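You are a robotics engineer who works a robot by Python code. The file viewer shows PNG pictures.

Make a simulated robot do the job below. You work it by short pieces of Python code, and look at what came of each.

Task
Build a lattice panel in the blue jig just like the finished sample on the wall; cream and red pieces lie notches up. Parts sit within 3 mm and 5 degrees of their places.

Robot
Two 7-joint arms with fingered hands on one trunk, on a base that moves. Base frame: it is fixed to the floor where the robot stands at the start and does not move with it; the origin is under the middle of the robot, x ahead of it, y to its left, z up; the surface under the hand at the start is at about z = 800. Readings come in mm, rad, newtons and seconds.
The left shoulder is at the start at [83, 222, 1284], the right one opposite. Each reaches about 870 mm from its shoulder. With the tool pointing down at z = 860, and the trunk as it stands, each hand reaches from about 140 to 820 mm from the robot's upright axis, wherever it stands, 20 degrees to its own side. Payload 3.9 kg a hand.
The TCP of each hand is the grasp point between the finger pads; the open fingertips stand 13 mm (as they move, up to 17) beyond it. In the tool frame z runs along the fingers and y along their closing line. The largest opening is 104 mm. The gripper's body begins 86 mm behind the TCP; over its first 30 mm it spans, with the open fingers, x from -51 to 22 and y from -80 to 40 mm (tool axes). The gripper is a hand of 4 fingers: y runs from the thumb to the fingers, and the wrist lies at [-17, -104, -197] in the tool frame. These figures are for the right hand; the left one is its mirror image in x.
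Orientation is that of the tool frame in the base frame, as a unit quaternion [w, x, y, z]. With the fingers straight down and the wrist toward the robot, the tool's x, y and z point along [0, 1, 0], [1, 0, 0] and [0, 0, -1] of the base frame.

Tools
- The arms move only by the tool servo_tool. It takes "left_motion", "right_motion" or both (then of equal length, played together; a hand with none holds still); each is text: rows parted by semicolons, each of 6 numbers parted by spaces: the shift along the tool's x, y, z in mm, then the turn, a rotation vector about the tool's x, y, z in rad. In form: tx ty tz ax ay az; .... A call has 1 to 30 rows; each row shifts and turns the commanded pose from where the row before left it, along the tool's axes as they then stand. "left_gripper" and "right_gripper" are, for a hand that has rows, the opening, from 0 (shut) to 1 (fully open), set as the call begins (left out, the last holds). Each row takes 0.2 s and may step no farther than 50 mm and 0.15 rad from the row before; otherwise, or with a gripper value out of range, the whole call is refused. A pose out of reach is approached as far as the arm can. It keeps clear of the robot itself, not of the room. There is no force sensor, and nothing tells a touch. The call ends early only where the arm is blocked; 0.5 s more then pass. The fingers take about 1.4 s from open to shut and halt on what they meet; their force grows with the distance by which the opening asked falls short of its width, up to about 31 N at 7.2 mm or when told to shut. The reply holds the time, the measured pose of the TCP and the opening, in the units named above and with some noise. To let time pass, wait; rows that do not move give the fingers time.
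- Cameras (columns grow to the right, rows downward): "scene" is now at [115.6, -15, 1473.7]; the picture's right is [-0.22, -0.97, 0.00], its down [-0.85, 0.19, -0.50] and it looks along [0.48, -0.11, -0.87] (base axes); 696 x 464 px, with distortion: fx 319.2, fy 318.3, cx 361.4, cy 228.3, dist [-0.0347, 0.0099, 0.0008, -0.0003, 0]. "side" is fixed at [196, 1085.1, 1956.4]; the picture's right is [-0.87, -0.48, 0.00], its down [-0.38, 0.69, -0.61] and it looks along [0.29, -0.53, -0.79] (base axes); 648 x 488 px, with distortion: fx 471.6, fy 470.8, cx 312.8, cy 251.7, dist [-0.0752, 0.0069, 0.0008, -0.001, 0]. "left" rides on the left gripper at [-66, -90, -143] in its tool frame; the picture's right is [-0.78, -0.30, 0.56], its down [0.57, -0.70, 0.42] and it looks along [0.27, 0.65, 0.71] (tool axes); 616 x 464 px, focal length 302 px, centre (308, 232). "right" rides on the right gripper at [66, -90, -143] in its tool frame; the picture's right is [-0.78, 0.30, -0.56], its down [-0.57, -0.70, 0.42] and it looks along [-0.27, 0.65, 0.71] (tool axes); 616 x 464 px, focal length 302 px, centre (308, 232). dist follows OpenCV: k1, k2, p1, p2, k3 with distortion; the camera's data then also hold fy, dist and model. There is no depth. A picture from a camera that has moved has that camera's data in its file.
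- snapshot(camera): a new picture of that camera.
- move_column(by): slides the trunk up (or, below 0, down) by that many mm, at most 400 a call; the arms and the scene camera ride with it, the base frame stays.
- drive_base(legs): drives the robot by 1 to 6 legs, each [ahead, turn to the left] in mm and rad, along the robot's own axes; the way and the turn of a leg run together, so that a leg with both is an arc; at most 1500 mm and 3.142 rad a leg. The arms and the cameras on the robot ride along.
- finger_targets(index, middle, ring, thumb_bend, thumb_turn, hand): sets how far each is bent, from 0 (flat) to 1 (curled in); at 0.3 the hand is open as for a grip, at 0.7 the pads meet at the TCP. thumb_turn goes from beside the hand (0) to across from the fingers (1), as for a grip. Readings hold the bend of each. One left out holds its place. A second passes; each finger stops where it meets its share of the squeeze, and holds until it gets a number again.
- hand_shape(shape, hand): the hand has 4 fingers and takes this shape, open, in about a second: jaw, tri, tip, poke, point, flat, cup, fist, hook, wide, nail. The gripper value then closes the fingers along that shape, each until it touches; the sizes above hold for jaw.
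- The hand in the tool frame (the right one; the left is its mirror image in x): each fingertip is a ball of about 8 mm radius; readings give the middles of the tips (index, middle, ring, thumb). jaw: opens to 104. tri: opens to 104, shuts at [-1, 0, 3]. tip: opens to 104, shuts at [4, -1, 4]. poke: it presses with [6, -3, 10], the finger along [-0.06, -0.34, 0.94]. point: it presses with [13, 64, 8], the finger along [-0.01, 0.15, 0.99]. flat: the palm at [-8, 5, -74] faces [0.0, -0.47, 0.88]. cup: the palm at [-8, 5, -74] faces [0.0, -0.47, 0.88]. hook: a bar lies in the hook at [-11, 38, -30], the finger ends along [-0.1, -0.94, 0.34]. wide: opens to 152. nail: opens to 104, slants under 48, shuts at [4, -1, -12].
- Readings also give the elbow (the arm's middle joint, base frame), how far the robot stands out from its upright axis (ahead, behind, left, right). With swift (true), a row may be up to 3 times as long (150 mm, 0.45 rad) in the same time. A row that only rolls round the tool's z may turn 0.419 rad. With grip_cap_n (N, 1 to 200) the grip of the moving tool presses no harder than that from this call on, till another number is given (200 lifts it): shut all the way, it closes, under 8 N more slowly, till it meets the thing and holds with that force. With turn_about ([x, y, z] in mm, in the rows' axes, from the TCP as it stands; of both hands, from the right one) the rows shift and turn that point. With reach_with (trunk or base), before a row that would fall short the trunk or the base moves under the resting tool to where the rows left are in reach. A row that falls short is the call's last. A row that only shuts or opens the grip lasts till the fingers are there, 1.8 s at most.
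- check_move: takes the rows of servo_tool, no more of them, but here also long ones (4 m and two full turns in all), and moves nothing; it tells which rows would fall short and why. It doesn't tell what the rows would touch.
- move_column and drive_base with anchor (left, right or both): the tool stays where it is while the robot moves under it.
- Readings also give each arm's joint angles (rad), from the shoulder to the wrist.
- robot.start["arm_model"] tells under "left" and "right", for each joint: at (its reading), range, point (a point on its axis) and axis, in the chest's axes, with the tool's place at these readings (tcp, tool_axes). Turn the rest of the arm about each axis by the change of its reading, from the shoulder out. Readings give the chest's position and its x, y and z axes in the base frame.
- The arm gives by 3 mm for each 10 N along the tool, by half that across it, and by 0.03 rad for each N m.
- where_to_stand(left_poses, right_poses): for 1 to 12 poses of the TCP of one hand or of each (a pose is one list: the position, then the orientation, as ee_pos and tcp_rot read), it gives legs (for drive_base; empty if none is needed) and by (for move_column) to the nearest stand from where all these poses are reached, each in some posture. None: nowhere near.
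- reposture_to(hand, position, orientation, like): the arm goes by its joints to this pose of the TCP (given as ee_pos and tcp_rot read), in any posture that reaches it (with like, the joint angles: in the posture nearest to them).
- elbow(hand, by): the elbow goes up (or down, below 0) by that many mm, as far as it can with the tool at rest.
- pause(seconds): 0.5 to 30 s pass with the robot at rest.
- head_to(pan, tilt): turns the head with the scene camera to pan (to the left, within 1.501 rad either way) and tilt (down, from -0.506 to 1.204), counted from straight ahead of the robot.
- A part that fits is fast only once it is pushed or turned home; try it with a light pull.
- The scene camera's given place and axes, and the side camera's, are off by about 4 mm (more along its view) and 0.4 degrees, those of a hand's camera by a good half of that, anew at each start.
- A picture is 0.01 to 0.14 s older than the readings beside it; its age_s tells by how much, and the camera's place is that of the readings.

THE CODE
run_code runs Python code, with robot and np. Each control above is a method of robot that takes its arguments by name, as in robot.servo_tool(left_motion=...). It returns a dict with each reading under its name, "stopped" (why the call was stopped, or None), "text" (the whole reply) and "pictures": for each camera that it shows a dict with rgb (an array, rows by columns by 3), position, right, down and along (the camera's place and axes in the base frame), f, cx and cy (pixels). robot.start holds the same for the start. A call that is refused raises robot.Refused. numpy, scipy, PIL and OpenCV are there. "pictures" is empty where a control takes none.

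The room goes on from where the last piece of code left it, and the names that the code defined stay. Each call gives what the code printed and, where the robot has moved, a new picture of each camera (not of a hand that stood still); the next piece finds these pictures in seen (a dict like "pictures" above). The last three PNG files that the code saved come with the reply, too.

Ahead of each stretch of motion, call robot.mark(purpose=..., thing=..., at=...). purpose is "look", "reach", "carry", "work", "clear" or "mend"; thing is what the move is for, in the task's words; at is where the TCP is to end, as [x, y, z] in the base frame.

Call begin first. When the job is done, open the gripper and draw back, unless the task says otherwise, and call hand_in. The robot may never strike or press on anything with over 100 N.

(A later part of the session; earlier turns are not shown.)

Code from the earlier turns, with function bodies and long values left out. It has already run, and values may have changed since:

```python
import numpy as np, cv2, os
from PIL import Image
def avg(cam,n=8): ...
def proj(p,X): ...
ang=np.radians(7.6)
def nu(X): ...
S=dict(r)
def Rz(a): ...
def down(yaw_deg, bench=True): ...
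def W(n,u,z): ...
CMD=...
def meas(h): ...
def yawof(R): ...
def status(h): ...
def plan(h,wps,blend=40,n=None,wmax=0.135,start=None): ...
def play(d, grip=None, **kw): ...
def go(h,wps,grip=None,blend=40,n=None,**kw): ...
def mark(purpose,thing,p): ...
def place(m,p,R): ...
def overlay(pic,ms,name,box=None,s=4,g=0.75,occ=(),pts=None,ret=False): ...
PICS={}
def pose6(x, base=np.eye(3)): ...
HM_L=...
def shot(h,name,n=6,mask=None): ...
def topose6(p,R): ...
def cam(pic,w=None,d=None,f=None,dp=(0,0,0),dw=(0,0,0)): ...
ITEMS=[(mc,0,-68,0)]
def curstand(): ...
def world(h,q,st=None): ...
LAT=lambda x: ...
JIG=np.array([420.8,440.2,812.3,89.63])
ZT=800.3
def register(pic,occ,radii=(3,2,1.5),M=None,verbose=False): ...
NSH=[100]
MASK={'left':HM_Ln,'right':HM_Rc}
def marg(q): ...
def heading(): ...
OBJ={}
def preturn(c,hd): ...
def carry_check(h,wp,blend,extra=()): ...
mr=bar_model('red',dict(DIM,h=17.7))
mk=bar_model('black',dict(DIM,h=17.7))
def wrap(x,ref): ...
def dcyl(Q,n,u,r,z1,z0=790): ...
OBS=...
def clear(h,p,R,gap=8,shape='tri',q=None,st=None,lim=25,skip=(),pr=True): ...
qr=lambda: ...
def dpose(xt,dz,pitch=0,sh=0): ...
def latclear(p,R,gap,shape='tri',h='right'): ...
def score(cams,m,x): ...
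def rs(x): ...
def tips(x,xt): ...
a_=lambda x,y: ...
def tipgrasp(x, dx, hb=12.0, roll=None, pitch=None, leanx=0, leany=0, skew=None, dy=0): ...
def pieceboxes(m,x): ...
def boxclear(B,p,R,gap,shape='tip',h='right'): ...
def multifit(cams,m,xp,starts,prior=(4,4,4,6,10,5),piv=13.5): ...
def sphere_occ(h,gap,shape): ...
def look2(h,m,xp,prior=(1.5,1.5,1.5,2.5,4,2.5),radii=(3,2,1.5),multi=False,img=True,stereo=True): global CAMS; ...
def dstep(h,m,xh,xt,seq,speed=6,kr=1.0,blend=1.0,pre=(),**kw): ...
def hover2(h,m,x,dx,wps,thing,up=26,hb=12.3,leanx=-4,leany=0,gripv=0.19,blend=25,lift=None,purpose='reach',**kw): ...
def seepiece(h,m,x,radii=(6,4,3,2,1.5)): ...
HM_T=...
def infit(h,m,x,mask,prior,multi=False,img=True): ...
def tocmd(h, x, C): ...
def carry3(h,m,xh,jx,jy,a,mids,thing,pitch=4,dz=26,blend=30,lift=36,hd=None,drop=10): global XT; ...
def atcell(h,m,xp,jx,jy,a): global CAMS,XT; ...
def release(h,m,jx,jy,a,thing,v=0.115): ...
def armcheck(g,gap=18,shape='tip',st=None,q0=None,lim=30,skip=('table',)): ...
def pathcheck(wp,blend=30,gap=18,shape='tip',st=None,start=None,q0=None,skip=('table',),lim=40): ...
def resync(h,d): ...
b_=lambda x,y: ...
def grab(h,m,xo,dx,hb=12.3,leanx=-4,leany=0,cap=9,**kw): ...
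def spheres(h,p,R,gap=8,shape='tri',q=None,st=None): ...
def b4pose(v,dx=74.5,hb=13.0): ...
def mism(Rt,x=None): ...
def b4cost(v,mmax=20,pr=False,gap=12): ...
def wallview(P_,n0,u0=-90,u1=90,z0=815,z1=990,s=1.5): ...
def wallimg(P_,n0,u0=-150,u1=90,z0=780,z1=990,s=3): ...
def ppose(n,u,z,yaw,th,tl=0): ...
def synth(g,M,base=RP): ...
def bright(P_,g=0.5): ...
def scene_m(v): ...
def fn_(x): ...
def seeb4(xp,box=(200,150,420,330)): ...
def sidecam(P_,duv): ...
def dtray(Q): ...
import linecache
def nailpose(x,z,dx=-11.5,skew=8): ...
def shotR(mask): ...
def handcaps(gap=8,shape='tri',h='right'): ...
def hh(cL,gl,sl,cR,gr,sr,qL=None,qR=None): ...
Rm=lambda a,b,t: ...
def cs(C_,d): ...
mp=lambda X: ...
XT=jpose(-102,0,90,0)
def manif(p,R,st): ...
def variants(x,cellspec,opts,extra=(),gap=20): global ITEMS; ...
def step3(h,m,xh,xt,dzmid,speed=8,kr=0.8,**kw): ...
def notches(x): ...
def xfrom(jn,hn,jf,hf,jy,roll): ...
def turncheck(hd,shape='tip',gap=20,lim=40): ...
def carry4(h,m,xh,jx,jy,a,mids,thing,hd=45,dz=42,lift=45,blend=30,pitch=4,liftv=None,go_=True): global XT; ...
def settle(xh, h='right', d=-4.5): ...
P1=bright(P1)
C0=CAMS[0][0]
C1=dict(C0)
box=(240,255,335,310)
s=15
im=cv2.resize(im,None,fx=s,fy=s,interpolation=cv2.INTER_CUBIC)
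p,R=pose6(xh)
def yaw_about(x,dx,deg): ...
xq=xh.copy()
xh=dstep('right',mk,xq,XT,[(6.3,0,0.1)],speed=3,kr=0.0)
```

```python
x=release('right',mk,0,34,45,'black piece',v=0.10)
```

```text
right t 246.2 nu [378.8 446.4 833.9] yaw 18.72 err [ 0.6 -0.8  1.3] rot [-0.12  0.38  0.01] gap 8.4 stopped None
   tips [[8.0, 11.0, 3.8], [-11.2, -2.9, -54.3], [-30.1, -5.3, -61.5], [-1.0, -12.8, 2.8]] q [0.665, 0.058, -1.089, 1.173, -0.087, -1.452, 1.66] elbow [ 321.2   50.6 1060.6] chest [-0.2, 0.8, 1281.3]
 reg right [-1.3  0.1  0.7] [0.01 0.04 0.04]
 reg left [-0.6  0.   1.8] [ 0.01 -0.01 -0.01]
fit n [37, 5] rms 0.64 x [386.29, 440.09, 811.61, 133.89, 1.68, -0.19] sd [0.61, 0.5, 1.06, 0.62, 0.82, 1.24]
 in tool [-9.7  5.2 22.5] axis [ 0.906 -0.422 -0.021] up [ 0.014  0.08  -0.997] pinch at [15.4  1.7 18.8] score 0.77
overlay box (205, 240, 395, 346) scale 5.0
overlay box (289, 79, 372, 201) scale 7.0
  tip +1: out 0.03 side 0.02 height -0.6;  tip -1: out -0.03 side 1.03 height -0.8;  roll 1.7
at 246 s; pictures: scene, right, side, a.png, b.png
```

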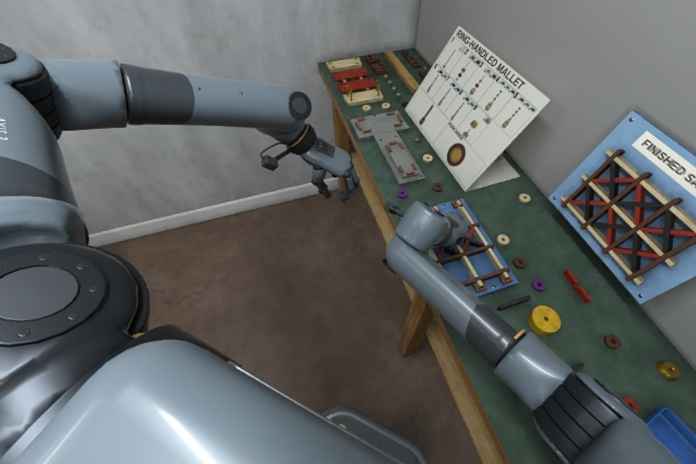

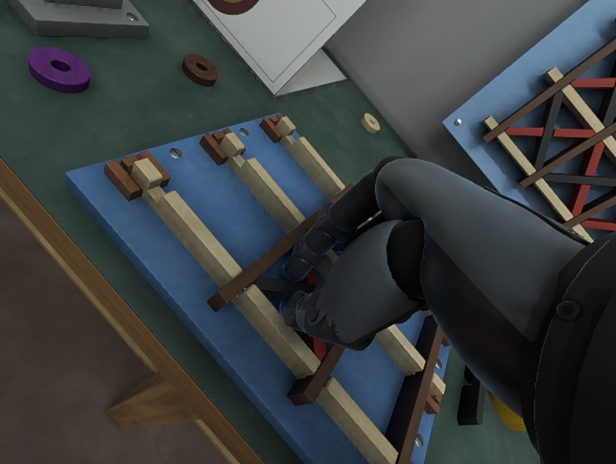

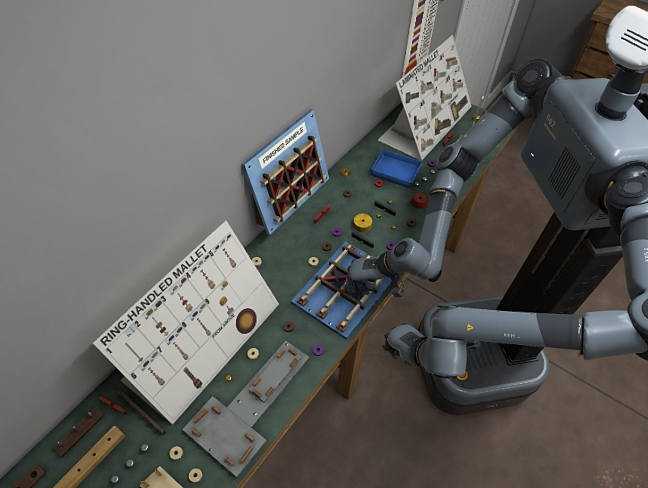

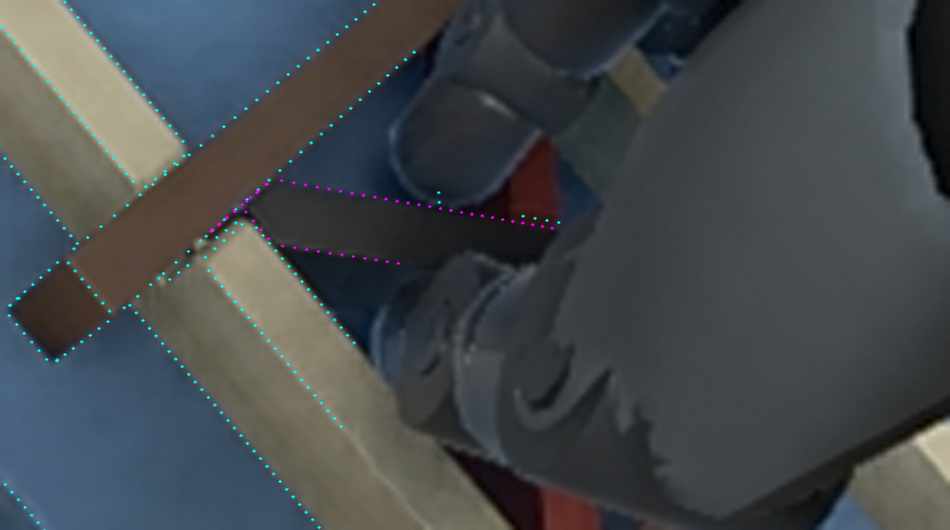

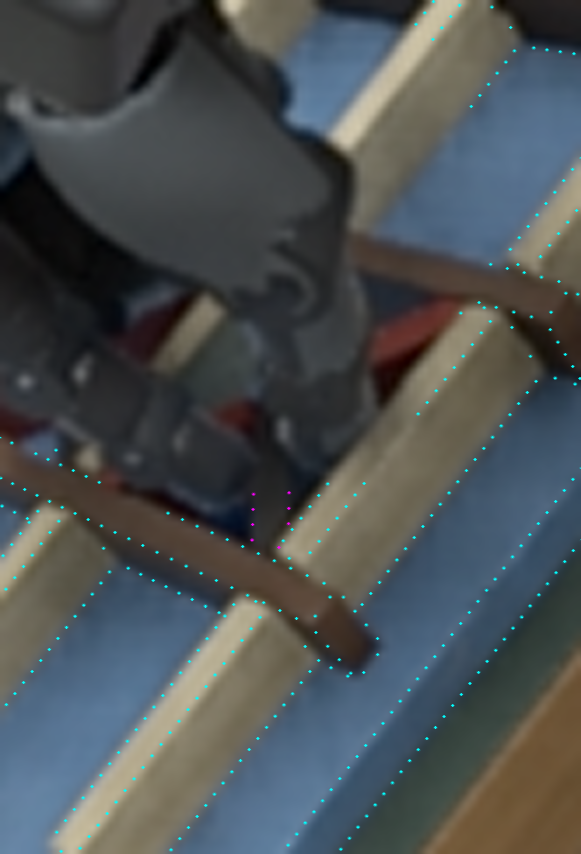

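```python
ITEMS.append((mk,0.0,34.1,44.9))
import re
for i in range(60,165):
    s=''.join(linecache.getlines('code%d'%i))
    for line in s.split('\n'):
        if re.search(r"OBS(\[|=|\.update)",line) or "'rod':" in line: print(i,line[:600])
r4=OBJ['r4'].copy(); r4[2]=ZT
variants(r4,(-68,34,45),[(dx,lx,ly,25) for dx in(13,20) for lx in(-4,6,14) for ly in (-15,-25,-35,-45)])
```

```text
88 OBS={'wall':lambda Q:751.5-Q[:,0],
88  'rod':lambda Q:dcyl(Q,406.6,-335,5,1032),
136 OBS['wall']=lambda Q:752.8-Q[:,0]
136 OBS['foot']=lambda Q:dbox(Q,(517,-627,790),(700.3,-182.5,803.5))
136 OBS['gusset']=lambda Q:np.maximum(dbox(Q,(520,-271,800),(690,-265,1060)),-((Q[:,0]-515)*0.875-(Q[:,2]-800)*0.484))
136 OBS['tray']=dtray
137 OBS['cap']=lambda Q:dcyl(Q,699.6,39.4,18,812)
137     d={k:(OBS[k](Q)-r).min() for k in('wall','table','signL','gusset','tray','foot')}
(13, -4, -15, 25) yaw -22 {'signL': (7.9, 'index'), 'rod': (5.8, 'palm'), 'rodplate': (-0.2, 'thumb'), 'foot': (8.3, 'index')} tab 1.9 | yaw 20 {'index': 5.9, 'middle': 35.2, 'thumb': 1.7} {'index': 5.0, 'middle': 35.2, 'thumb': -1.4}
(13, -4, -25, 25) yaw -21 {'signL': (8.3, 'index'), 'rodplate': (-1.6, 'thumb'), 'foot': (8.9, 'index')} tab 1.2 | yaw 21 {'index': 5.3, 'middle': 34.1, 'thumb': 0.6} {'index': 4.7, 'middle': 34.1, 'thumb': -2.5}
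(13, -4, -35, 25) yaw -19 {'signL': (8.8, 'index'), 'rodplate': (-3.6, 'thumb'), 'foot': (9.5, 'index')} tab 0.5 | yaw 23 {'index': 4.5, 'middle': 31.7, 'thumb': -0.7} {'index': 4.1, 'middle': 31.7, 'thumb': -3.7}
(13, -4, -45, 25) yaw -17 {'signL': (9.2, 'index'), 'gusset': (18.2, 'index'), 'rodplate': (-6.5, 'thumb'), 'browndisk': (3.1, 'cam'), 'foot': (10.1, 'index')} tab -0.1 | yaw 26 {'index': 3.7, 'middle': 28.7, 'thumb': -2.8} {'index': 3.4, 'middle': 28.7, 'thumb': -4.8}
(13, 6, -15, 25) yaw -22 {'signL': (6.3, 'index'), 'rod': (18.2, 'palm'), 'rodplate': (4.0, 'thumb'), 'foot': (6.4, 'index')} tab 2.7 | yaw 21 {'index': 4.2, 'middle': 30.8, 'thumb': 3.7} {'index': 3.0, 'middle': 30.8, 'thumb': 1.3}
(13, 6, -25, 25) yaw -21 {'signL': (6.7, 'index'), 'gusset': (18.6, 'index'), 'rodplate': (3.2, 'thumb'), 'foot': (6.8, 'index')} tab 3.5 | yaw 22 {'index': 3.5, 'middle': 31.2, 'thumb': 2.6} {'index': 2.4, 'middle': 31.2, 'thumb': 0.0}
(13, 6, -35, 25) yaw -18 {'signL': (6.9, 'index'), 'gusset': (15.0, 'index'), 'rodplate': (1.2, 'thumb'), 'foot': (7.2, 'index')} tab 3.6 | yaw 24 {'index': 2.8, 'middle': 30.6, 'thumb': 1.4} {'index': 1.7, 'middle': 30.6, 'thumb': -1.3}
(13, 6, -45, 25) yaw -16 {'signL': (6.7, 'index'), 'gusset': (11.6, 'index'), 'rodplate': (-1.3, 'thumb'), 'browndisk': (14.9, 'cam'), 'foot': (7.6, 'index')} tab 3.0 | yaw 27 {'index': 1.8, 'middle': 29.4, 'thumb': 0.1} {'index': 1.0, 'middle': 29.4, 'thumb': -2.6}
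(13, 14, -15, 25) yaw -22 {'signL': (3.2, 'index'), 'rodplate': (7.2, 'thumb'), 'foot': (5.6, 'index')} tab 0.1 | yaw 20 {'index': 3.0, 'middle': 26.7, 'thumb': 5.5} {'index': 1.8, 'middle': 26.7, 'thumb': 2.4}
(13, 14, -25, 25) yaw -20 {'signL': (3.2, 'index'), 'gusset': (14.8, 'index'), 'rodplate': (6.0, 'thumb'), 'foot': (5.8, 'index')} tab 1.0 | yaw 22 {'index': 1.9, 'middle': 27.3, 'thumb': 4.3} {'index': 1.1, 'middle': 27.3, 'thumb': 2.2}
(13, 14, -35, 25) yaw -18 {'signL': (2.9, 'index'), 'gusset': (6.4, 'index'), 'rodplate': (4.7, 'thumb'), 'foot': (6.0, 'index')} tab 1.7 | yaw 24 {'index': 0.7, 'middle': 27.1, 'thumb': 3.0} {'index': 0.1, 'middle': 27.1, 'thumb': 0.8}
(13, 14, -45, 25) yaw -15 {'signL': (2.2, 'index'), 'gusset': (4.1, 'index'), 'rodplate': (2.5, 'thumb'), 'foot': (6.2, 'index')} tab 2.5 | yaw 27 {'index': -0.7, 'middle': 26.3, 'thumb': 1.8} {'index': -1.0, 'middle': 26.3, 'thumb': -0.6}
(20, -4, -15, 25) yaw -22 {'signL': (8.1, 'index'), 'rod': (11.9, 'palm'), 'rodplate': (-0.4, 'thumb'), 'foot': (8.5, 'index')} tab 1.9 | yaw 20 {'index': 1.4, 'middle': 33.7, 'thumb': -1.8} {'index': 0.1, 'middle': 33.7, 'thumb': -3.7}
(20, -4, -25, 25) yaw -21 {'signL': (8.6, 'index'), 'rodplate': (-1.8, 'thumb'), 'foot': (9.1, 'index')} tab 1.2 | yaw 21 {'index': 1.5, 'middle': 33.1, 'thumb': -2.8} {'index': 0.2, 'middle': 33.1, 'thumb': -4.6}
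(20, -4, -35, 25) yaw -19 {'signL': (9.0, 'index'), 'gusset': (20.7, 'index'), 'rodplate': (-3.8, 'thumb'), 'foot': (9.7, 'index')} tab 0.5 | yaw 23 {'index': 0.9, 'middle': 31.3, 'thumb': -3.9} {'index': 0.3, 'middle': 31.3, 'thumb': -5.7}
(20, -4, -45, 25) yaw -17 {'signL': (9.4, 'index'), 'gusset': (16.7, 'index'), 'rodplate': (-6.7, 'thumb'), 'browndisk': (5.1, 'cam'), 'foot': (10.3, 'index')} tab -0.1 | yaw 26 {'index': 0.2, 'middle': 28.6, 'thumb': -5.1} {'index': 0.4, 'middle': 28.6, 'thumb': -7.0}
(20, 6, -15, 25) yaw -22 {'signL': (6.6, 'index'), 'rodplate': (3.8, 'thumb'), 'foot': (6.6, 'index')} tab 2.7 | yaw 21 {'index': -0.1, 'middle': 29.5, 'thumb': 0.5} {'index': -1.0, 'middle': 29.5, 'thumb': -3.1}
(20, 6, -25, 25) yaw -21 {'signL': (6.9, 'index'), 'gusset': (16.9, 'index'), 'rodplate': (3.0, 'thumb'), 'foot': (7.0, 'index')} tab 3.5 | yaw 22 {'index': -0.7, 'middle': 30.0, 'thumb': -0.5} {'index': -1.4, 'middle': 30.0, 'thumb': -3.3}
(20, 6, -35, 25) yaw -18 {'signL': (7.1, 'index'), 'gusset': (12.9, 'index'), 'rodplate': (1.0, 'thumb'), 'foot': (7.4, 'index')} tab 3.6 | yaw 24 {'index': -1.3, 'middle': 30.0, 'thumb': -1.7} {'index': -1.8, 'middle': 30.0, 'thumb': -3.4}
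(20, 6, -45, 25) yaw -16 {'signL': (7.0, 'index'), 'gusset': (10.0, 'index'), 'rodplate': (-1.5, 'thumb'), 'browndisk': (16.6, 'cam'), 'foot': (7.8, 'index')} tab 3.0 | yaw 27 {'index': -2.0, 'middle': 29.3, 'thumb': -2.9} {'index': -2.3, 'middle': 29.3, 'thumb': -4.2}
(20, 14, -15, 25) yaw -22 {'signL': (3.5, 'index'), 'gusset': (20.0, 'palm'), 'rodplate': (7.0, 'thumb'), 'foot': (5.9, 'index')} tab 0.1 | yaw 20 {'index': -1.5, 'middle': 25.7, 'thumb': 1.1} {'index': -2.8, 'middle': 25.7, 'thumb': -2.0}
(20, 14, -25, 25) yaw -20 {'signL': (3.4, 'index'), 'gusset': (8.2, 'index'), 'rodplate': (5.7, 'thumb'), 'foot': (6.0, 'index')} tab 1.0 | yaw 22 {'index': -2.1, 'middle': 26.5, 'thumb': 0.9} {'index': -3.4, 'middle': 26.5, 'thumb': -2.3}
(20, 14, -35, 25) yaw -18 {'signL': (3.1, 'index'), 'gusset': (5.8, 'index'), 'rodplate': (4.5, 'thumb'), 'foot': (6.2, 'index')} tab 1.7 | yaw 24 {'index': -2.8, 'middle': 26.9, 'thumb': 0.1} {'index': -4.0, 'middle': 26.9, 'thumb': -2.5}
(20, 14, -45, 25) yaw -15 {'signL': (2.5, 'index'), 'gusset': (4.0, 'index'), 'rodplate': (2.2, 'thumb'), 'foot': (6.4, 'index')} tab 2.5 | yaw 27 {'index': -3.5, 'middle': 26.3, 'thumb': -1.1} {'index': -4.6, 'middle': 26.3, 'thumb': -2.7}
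at 246 s; pictures: none, as the robot has not moved
```

```python
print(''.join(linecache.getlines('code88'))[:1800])
ks=[k for k in PICS if k[0]=='r' and k[1:].isdigit() and 230<PICS[k]['S']['clock']<237]; print([(k,PICS[k]['S']['clock']) for k in ks])
def wire(C,segs,name,box,s,g=0.55):
    im=cv2.resize(np.clip((C['f32'][box[1]:box[3],box[0]:box[2]]/255)**g*270,0,255).astype(np.uint8),None,fx=s,fy=s,interpolation=cv2.INTER_CUBIC)
    for a,b in segs:
        for t in np.linspace(0,1,40):
            uv=(proj(C,W(*(np.array(a)*(1-t)+np.array(b)*t)))-[box[0],box[1]])*s
            if np.all(np.abs(uv)<5000): cv2.circle(im,(int(uv[0]),int(uv[1])),1,(0,255,255),-1)
    Image.fromarray(im).save(name)
def boxsegs(lo,hi):
    S_=[]
    for i in range(3):
        j,k=(i+1)%3,(i+2)%3
        for a in(lo[j],hi[j]):
            for b in(lo[k],hi[k]):
                p=np.zeros(3);q=np.zeros(3);p[i]=lo[i];q[i]=hi[i];p[j]=q[j]=a;p[k]=q[k]=b;S_.append((p,q))
    return S_
segs=boxsegs((361,-379,800),(451,-290,822))+[((406.6,-335,822),(406.6,-335,1032)),((515,-182,800),(515,-627,800))]+[(nu(a),nu(b)) for a,b in place(mr,*pose6(r4))[0]]
wire(cam(PICS[ks[0]]),segs,'a.png',(230,300,530,464),5); wire(cam(PICS[ks[-1]]),segs,'b.png',(270,280,570,464),5)
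```

```text
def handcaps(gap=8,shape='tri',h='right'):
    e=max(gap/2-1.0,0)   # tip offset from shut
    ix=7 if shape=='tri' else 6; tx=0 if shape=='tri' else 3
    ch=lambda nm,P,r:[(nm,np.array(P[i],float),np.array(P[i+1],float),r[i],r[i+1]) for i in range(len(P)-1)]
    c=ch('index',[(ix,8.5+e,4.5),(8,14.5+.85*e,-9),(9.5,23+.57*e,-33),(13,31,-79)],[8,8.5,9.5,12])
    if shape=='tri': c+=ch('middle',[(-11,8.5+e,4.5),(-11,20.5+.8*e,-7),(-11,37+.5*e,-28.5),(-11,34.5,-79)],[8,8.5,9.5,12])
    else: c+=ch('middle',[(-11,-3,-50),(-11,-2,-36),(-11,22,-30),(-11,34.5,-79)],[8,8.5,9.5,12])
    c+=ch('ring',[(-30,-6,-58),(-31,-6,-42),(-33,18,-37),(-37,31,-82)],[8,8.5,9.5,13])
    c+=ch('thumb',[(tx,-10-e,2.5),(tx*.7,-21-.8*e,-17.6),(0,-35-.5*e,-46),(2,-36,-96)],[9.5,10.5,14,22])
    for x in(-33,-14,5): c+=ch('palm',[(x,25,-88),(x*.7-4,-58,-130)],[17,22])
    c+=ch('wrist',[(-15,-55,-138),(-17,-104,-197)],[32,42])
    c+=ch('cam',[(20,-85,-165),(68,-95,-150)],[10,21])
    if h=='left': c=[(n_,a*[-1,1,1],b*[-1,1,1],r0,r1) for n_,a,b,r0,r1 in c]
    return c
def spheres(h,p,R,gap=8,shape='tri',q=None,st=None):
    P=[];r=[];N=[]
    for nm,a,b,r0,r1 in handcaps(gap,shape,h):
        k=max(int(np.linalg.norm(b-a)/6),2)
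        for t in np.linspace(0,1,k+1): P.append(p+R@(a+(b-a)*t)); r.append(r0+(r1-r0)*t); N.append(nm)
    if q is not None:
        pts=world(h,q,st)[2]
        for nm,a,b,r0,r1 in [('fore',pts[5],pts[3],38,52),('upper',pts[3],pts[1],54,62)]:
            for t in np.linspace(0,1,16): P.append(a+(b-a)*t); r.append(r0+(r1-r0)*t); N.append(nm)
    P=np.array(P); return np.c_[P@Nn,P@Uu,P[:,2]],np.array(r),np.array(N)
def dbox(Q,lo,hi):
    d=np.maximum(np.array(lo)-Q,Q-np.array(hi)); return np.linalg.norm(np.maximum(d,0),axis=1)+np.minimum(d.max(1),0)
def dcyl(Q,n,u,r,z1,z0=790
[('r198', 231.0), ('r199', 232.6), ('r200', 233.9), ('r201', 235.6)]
at 246 s; pictures: a.png, b.png
```

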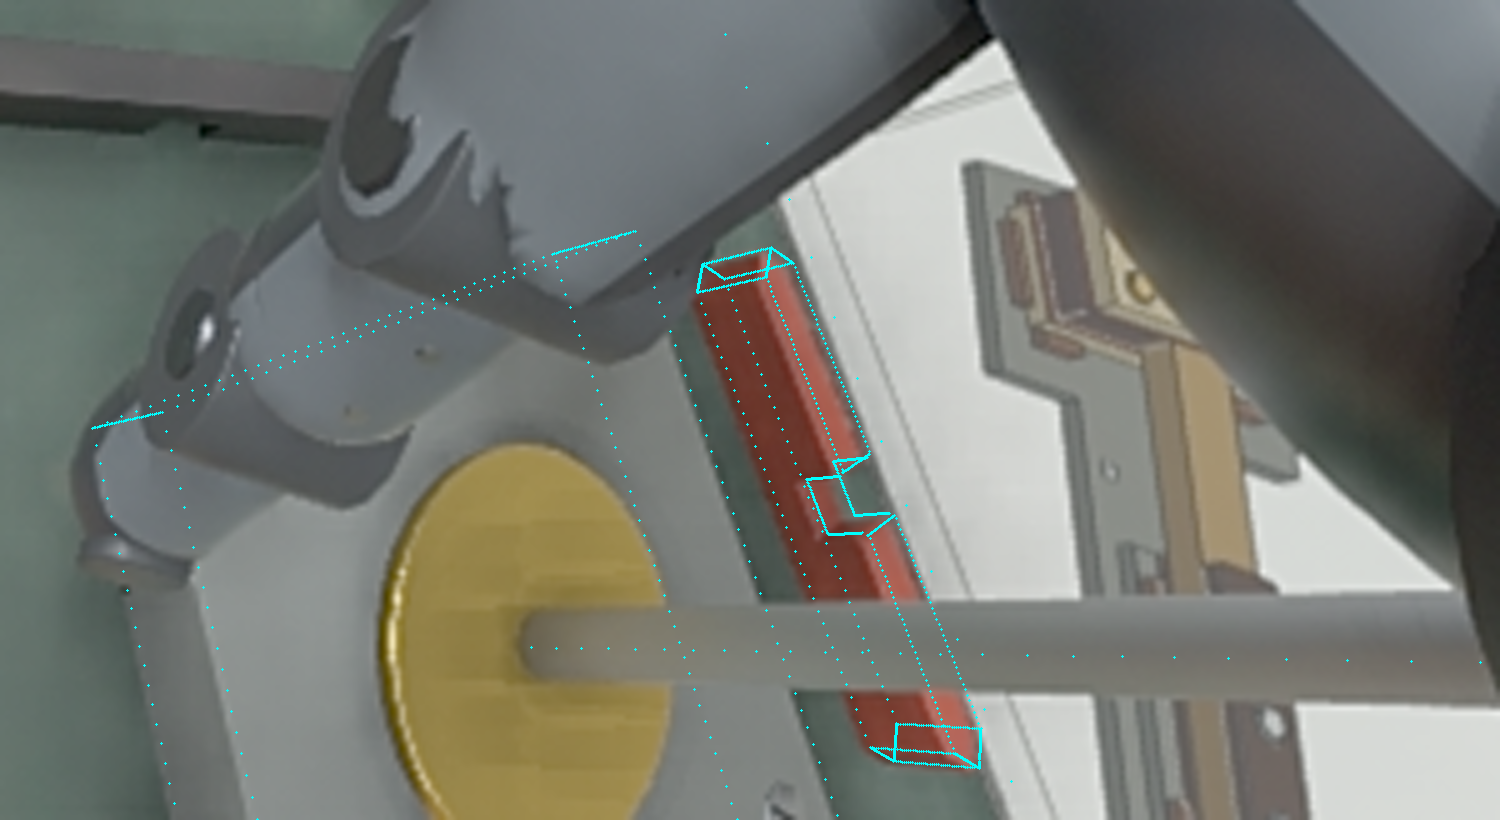

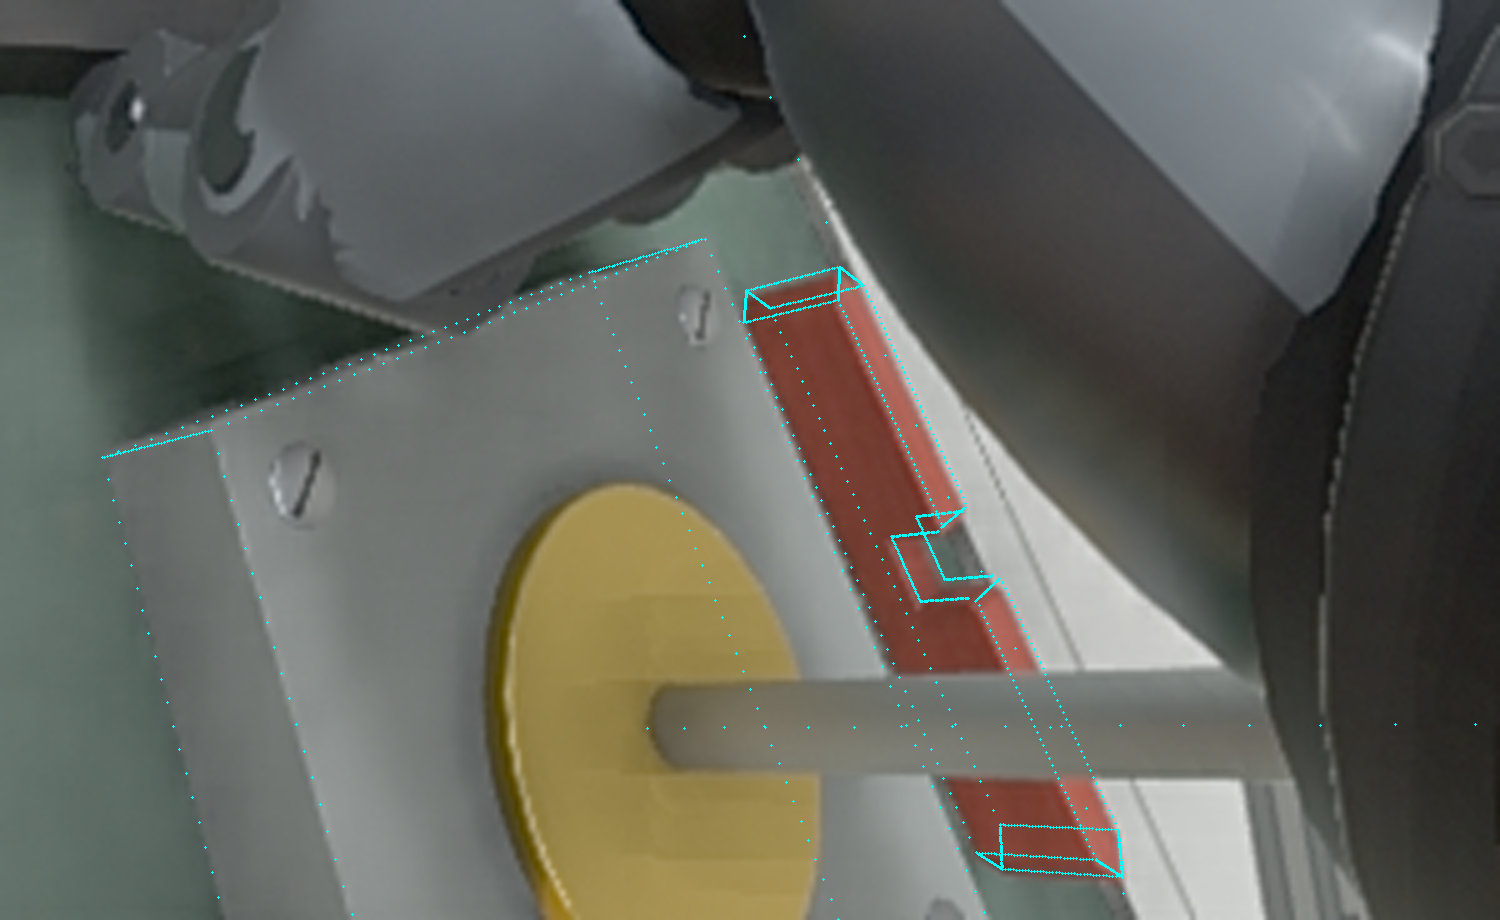

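```python
OBS['roddisk']=lambda Q:dcyl(Q,406.6,-335,26,827)
def simturn(c,q,hd0,hd1,gap=20,shape='tip',lim=30,pr=True):
    s=curstand(); o=np.array([s[0],s[1],0]); worst={}
    for a in np.linspace(hd0,hd1,25):
        D=Rz(np.radians(a-hd0)); p=o+D@(c[0]-o); R=D@c[1]; st_=(s[0],s[1],np.radians(a)-ang,s[3])
        for k,v in clear('right',p,R,gap,shape,q,st_,skip=('table',),pr=False).items():
            if k not in worst or v[0]<worst[k][0]: worst[k]=v+(round(a),)
    if pr: print('   turn',{k:v for k,v in worst.items() if v[0]<lim})
    return (p,R),st_
G4=dict(leanx=5,leany=-16)
g=tipgrasp(r4,13.5,12.3,**G4); print(nu(g[0]),yawof(g[1])); clear('right',*g,16.5,'tip',lim=25)
c=CMD['right']
for hd in (-6,5,15):
    P1=(W(462,-275,885),g[1]); pre=preturn(P1,hd); print('hd',hd,'pre',nu(pre[0]),round(yawof(pre[1])))
    wp=[(c[0]+[0,0,38],c[1],15),(pre[0],pre[1])]
    q=pathcheck(wp,25,12,lim=30)
    c2_,st_=simturn(pre,q,heading(),hd)
    q2=pathcheck([(g[0]+[0,0,40],g[1],15),(g[0],g[1],8)],15,16.5,st=st_,start=c2_,q0=q,lim=30); print('   elbow',nu(world('right',q2,st_)[2][3]))
```

```text
[ 486.3 -332.1  816.9] -21.916234788396014
    {'table': (3.0, 'index'), 'signL': (7.9, 'index'), 'rod': (18.8, 'palm'), 'rodplate': (4.9, 'thumb'), 'foot': (8.0, 'index'), 'roddisk': (22.7, 'thumb')}
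hd -6 pre [504.4 188.1 885. ] 29
10 rows; end q [ 0.26  0.83 -0.91  2.04 -0.04 -1.57  1.24] e 0.0 {}
   turn {'signL': (23.2, 'index', 5)}
11 rows; end q [ 0.25  0.84 -0.91  1.79 -0.04 -1.3   1.26] e 0.1 {'signL': (7.9, 'index', [486.0, -332.0, 817.0]), 'gusset': (27.1, 'index', [486.0, -332.0, 820.0]), 'rod': (18.8, 'palm', [486.0, -332.0, 842.0]), 'rodplate': (4.9, 'thumb', [486.0, -332.0, 817.0]), 'foot': (8.0, 'index', [486.0, -332.0, 817.0]), 'roddisk': (22.7, 'thumb', [486.0, -332.0, 817.0])}
   elbow [ 111.  -433.1 1084.2]
hd 5 pre [530.8  88.4 885. ] 18
12 rows; end q [ 0.02  1.01 -0.74  2.18 -0.03 -1.56  1.36] e 0.0 {}
   turn {'signL': (21.7, 'index', 17)}
11 rows; end q [-0.    1.02 -0.75  1.92 -0.04 -1.28  1.38] e 0.1 {'signL': (7.9, 'index', [486.0, -332.0, 817.0]), 'gusset': (27.1, 'index', [486.0, -332.0, 820.0]), 'rod': (18.8, 'palm', [486.0, -332.0, 842.0]), 'rodplate': (4.9, 'thumb', [486.0, -332.0, 817.0]), 'foot': (8.0, 'index', [486.0, -332.0, 817.0]), 'roddisk': (22.7, 'thumb', [486.0, -332.0, 817.0])}
   elbow [ 129.9 -447.7 1111.7]
hd 15 pre [538.   -5.2 885. ] 8
14 rows; end q [-0.28  1.16 -0.54  2.27 -0.   -1.51  1.49] e 0.0 {}
   turn {'signL': (21.9, 'index', 26)}
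11 rows; end q [-0.29  1.14 -0.56  2.   -0.04 -1.24  1.51] e 0.1 {'signL': (7.9, 'index', [486.0, -332.0, 817.0]), 'gusset': (27.1, 'index', [486.0, -332.0, 820.0]), 'rod': (18.8, 'palm', [486.0, -332.0, 842.0]), 'rodplate': (4.9, 'thumb', [486.0, -332.0, 817.0]), 'foot': (8.0, 'index', [486.0, -332.0, 817.0]), 'roddisk': (22.7, 'thumb', [486.0, -332.0, 817.0])}
   elbow [ 152.2 -453.7 1148.2]
at 246 s; pictures: none, as the robot has not moved
```

```python
for hd in (30,45):
    P1=(W(462,-275,885),g[1]); pre=preturn(P1,hd) if hd<45 else P1; print('hd',hd,'pre',nu(pre[0]),round(yawof(pre[1])))
    wp=[(c[0]+[0,0,38],c[1],15),(W(490,50,890),down(0)),(pre[0],pre[1])]
    q=pathcheck(wp,40,12,lim=30)
    c2_,st_=simturn(pre,q,heading(),hd if hd<45 else heading())
    q2=pathcheck([(g[0]+[0,0,40],g[1],15),(g[0],g[1],8)],15,16.5,st=st_,start=c2_,q0=q,lim=30); print('   elbow',nu(world('right',q2,st_)[2][3]),marg(q).min(),marg(q2).min())
    print(clear('right',*g,16.5,'tip',q2,st_,pr=False)['rod']); Q,r,N=spheres('right',*g,16.5,'tip',q2,st_); d_=OBS['rod'](Q)-r; print({n_:round(float(d_[N==n_].min())) for n_ in set(N)})
carry_check('right',wp,40,[(g[0]+[0,0,40],g[1],30),(g[0],g[1],30)])
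```

```text
hd 30 pre [ 518.1 -144.3  885. ] -7
17 rows; end q [-0.87  1.22 -0.14  2.35 -0.02 -1.38  1.68] e 0.0 {}
   turn {'signL': (21.8, 'index', 41)}
11 rows; end q [-0.8   1.17 -0.23  2.06 -0.07 -1.14  1.69] e 0.1 {'signL': (7.9, 'index', [486.0, -332.0, 817.0]), 'gusset': (27.1, 'index', [486.0, -332.0, 820.0]), 'rod': (18.8, 'palm', [486.0, -332.0, 842.0]), 'rodplate': (4.9, 'thumb', [486.0, -332.0, 817.0]), 'foot': (8.0, 'index', [486.0, -332.0, 817.0]), 'roddisk': (22.7, 'thumb', [486.0, -332.0, 817.0])}
   elbow [ 183.4 -440.8 1204.8] 0.1615947397470947 0.3515059299904959
(18.8, 'palm')
{np.str_('cam'): 85, np.str_('upper'): 243, np.str_('wrist'): 22, np.str_('thumb'): 37, np.str_('palm'): 19, np.str_('index'): 84, np.str_('wr6'): 40, np.str_('middle'): 63, np.str_('fore'): 61, np.str_('ring'): 53}
hd 45 pre [ 462. -275.  885.] -22
20 rows; end q [-1.1   0.35  0.18  2.35 -0.27 -1.21  1.14] e 0.1 {}
   turn {}
11 rows; end q [-1.02  0.37  0.23  2.04 -0.24 -0.99  1.15] e 0.1 {'signL': (7.9, 'index', [486.0, -332.0, 817.0]), 'gusset': (27.1, 'index', [486.0, -332.0, 820.0]), 'rod': (18.8, 'palm', [486.0, -332.0, 842.0]), 'rodplate': (4.9, 'thumb', [486.0, -332.0, 817.0]), 'foot': (8.0, 'index', [486.0, -332.0, 817.0]), 'roddisk': (22.7, 'thumb', [486.0, -332.0, 817.0])}
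   elbow [  85.6 -335.6 1131.4] 0.050000000000000044 0.13111714226729676
(18.8, 'palm')
{np.str_('cam'): 85, np.str_('upper'): 272, np.str_('wrist'): 22, np.str_('thumb'): 37, np.str_('palm'): 19, np.str_('index'): 84, np.str_('wr6'): 36, np.str_('middle'): 63, np.str_('fore'): 82, np.str_('ring'): 53}
23 every row is in reach
at 246 s; pictures: scene, side
```

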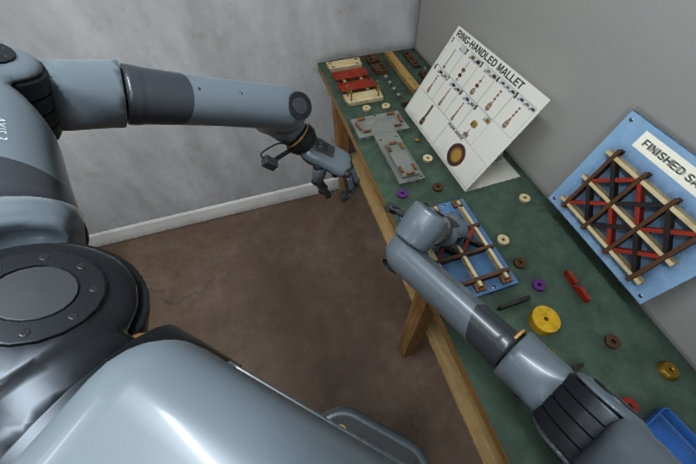

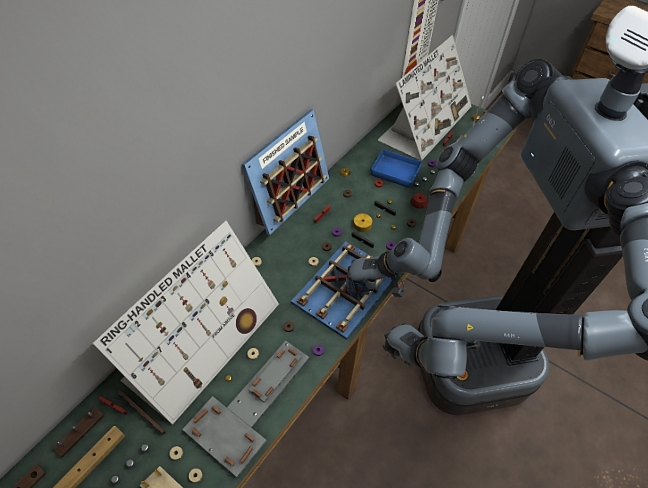

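```python
c=CMD['right']; go('right',[(c[0]+[0,0,30],c[1],15)]) if False else None
wp=[(c[0]+[0,0,36],c[1],14),(W(495,120,880),Rm(c[1],g[1],0.55)),(W(485,-235,872),g[1]),(g[0]+W(0,10,38),g[1],25),(g[0]+[0,0,27],g[1],12)]
q=pathcheck(wp,30,17,lim=30); print(marg(q).min())
assert carry_check('right',wp,30,[(g[0],g[1],30)])
mark('reach','red piece',g[0])
ps=plan('right',wp,30)
play({'right':ps[:3]}); play({'right':ps[3:]},{'right':0.16}); status('right')
MASK['right']=HM_T
xo=seepiece('right',mr,r4,radii=(6,4,3,2,1.5))
clear('right',*meas('right'),17,'tip',qr(),lim=40)
A=shot('left','l%d'%NSH[0],n=6,mask=HM_L); CL,_=register(A,[]); overlay(CL,[LAT(JIG)],'b.png',box=(230,50,450,230),s=6,g=0.6)
```

```text
24 rows; end q [-1.1   0.47  0.23  2.13 -0.18 -1.03  1.22] e 0.1 {'signL': (20.8, 'index', [486.0, -332.0, 844.0]), 'gusset': (29.4, 'index', [486.0, -315.0, 856.0]), 'rod': (18.8, 'palm', [486.0, -332.0, 844.0]), 'rodplate': (17.8, 'thumb', [486.0, -332.0, 844.0]), 'tray': (29.9, 'index', [487.0, -160.0, 874.0]), 'foot': (29.4, 'index', [486.0, -332.0, 844.0])}
0.05212637309235091
25 every row is in reach
right t 252.1 nu [ 487.2 -333.1  846.2] yaw -21.63 err [ 0.9 -1.   2.3] rot [-0.08  0.32  0.28] gap 16.3 stopped None
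   tips [[8.7, 15.2, 5.2], [-10.9, -2.8, -46.0], [-29.7, -7.0, -53.7], [-0.3, -17.9, 3.0]] q [-1.131, 0.541, 0.22, 2.136, -0.154, -1.037, 1.278] elbow [ 103.2 -370.5 1173. ] chest [-1.7, 0.1, 1278.8]
fit n [90] rms 0.58 x [484.0, -343.44, 800.02, 92.34] sd [0.09, 0.22, 0.27, 0.13]
overlay box (154, 226, 370, 369) scale 4.0
 moved [-2.7 -0.9 -0.3  0.3  0.   0. ]
 pinch at [14.  -3.2 40.5]
    {'table': (32.2, 'index'), 'signL': (21.1, 'index'), 'gusset': (32.7, 'index'), 'rod': (18.8, 'palm'), 'rodplate': (20.1, 'thumb'), 'foot': (31.2, 'index'), 'roddisk': (33.0, 'thumb')}
 reg left [-0.5 -0.   1.9] [ 0.01 -0.   -0.  ]
overlay box (230, 50, 450, 230) scale 6.0
at 252 s; pictures: scene, right, side, a.png, b.png
```

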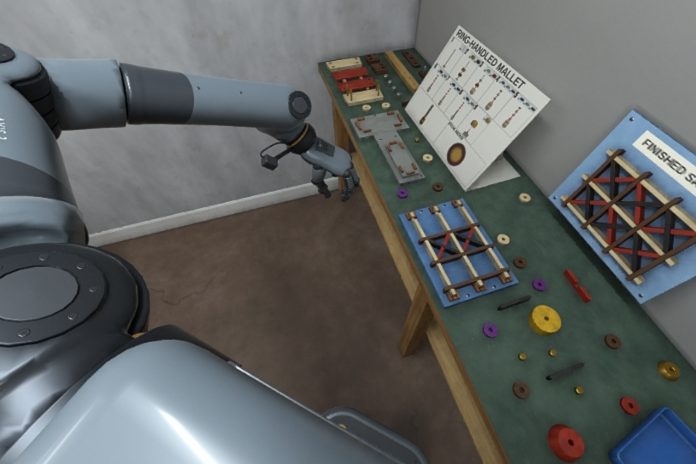

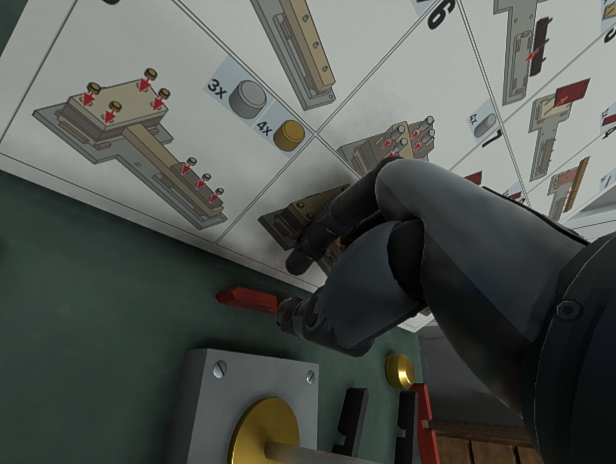

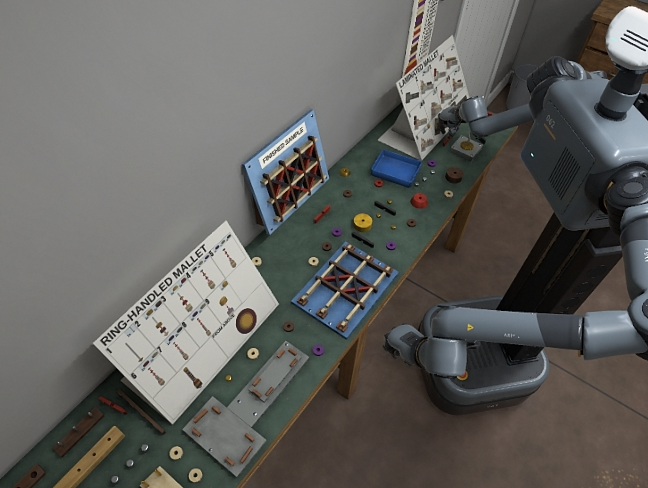

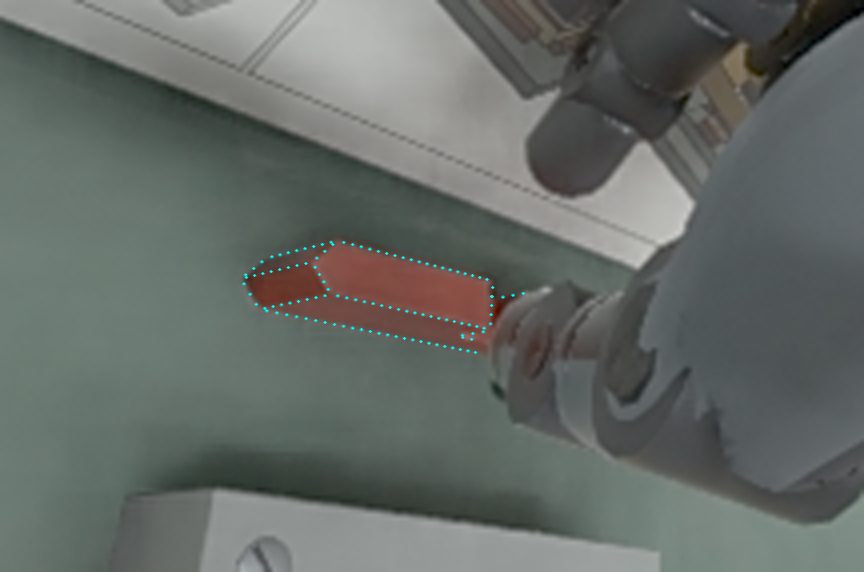

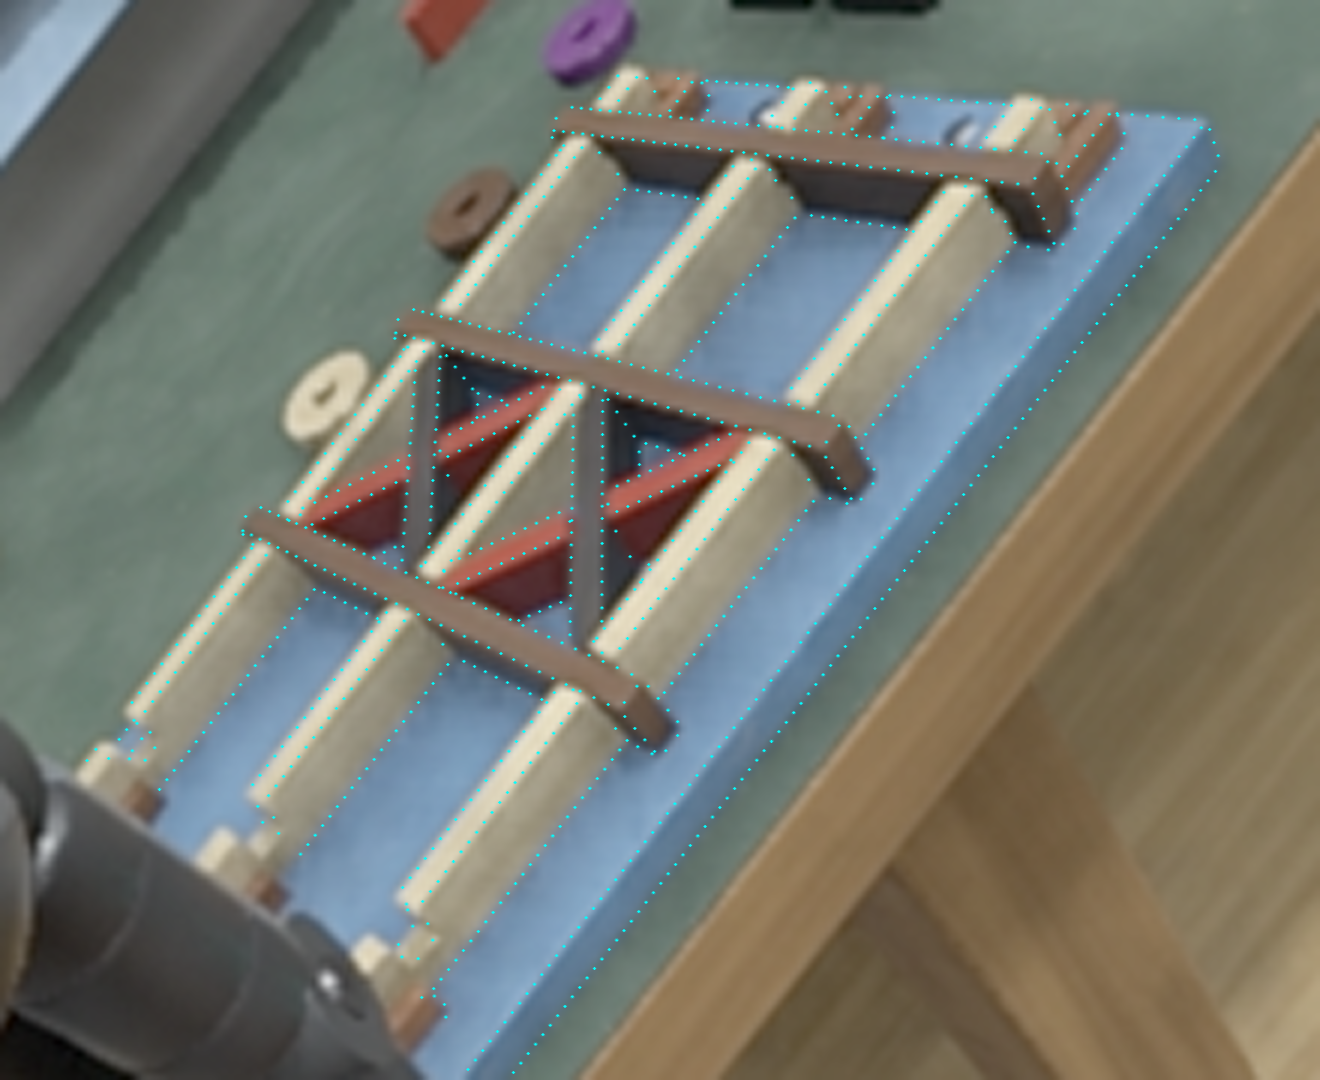

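```python
C=cam(PICS['r%d'%NSH[0]])
sh=np.array([-2.7,-0.9,0])
wire(C,[(np.array(a)+sh,np.array(b)+sh) for a,b in boxsegs((361,-379,800),(451,-290,822))+[((406.6,-335,822),(406.6,-335,1032)),((515,-182,800),(515,-627,800))]],'b.png',(130,200,450,464),4)
xo2=xo.copy(); xo2[0]-=0.6
g=tipgrasp(xo2,13.5,11.9,**G4)
go('right',[(g[0]+[0,0,16],g[1],10),(g[0]+[0,0,9],g[1],7)],blend=3)
x1,pc,C=infit('right',mr,xo,HM_T,[2,2,0.5,2,0.7,0.3])
```

```text
right t 253.0 nu [ 485.4 -332.7  825.2] yaw -21.63 err [ 2.4  0.2 -0. ] rot [-0.08  0.32  0.02] gap 16.3 stopped None
   tips [[8.7, 15.2, 5.2], [-10.9, -2.8, -46.0], [-29.7, -7.0, -53.7], [-0.3, -17.9, 3.0]] q [-1.058, 0.421, 0.223, 2.072, -0.213, -1.002, 1.189] elbow [  86.5 -347.2 1148.5] chest [-1.2, 0.5, 1281.9]
fit n [69] rms 0.48 x [484.1, -343.69, 799.72, 92.08, -0.28, 0.26] sd [0.16, 0.37, 0.37, 0.17, 0.3, 0.25]
 pinch at [14.  -0.4 21.4] axis [ 0.875 -0.401 -0.272] up [-0.285  0.028 -0.958] score 0.70
overlay box (194, 225, 371, 363) scale 5.0
at 253 s; pictures: scene, right, side, b.png, a.png
```

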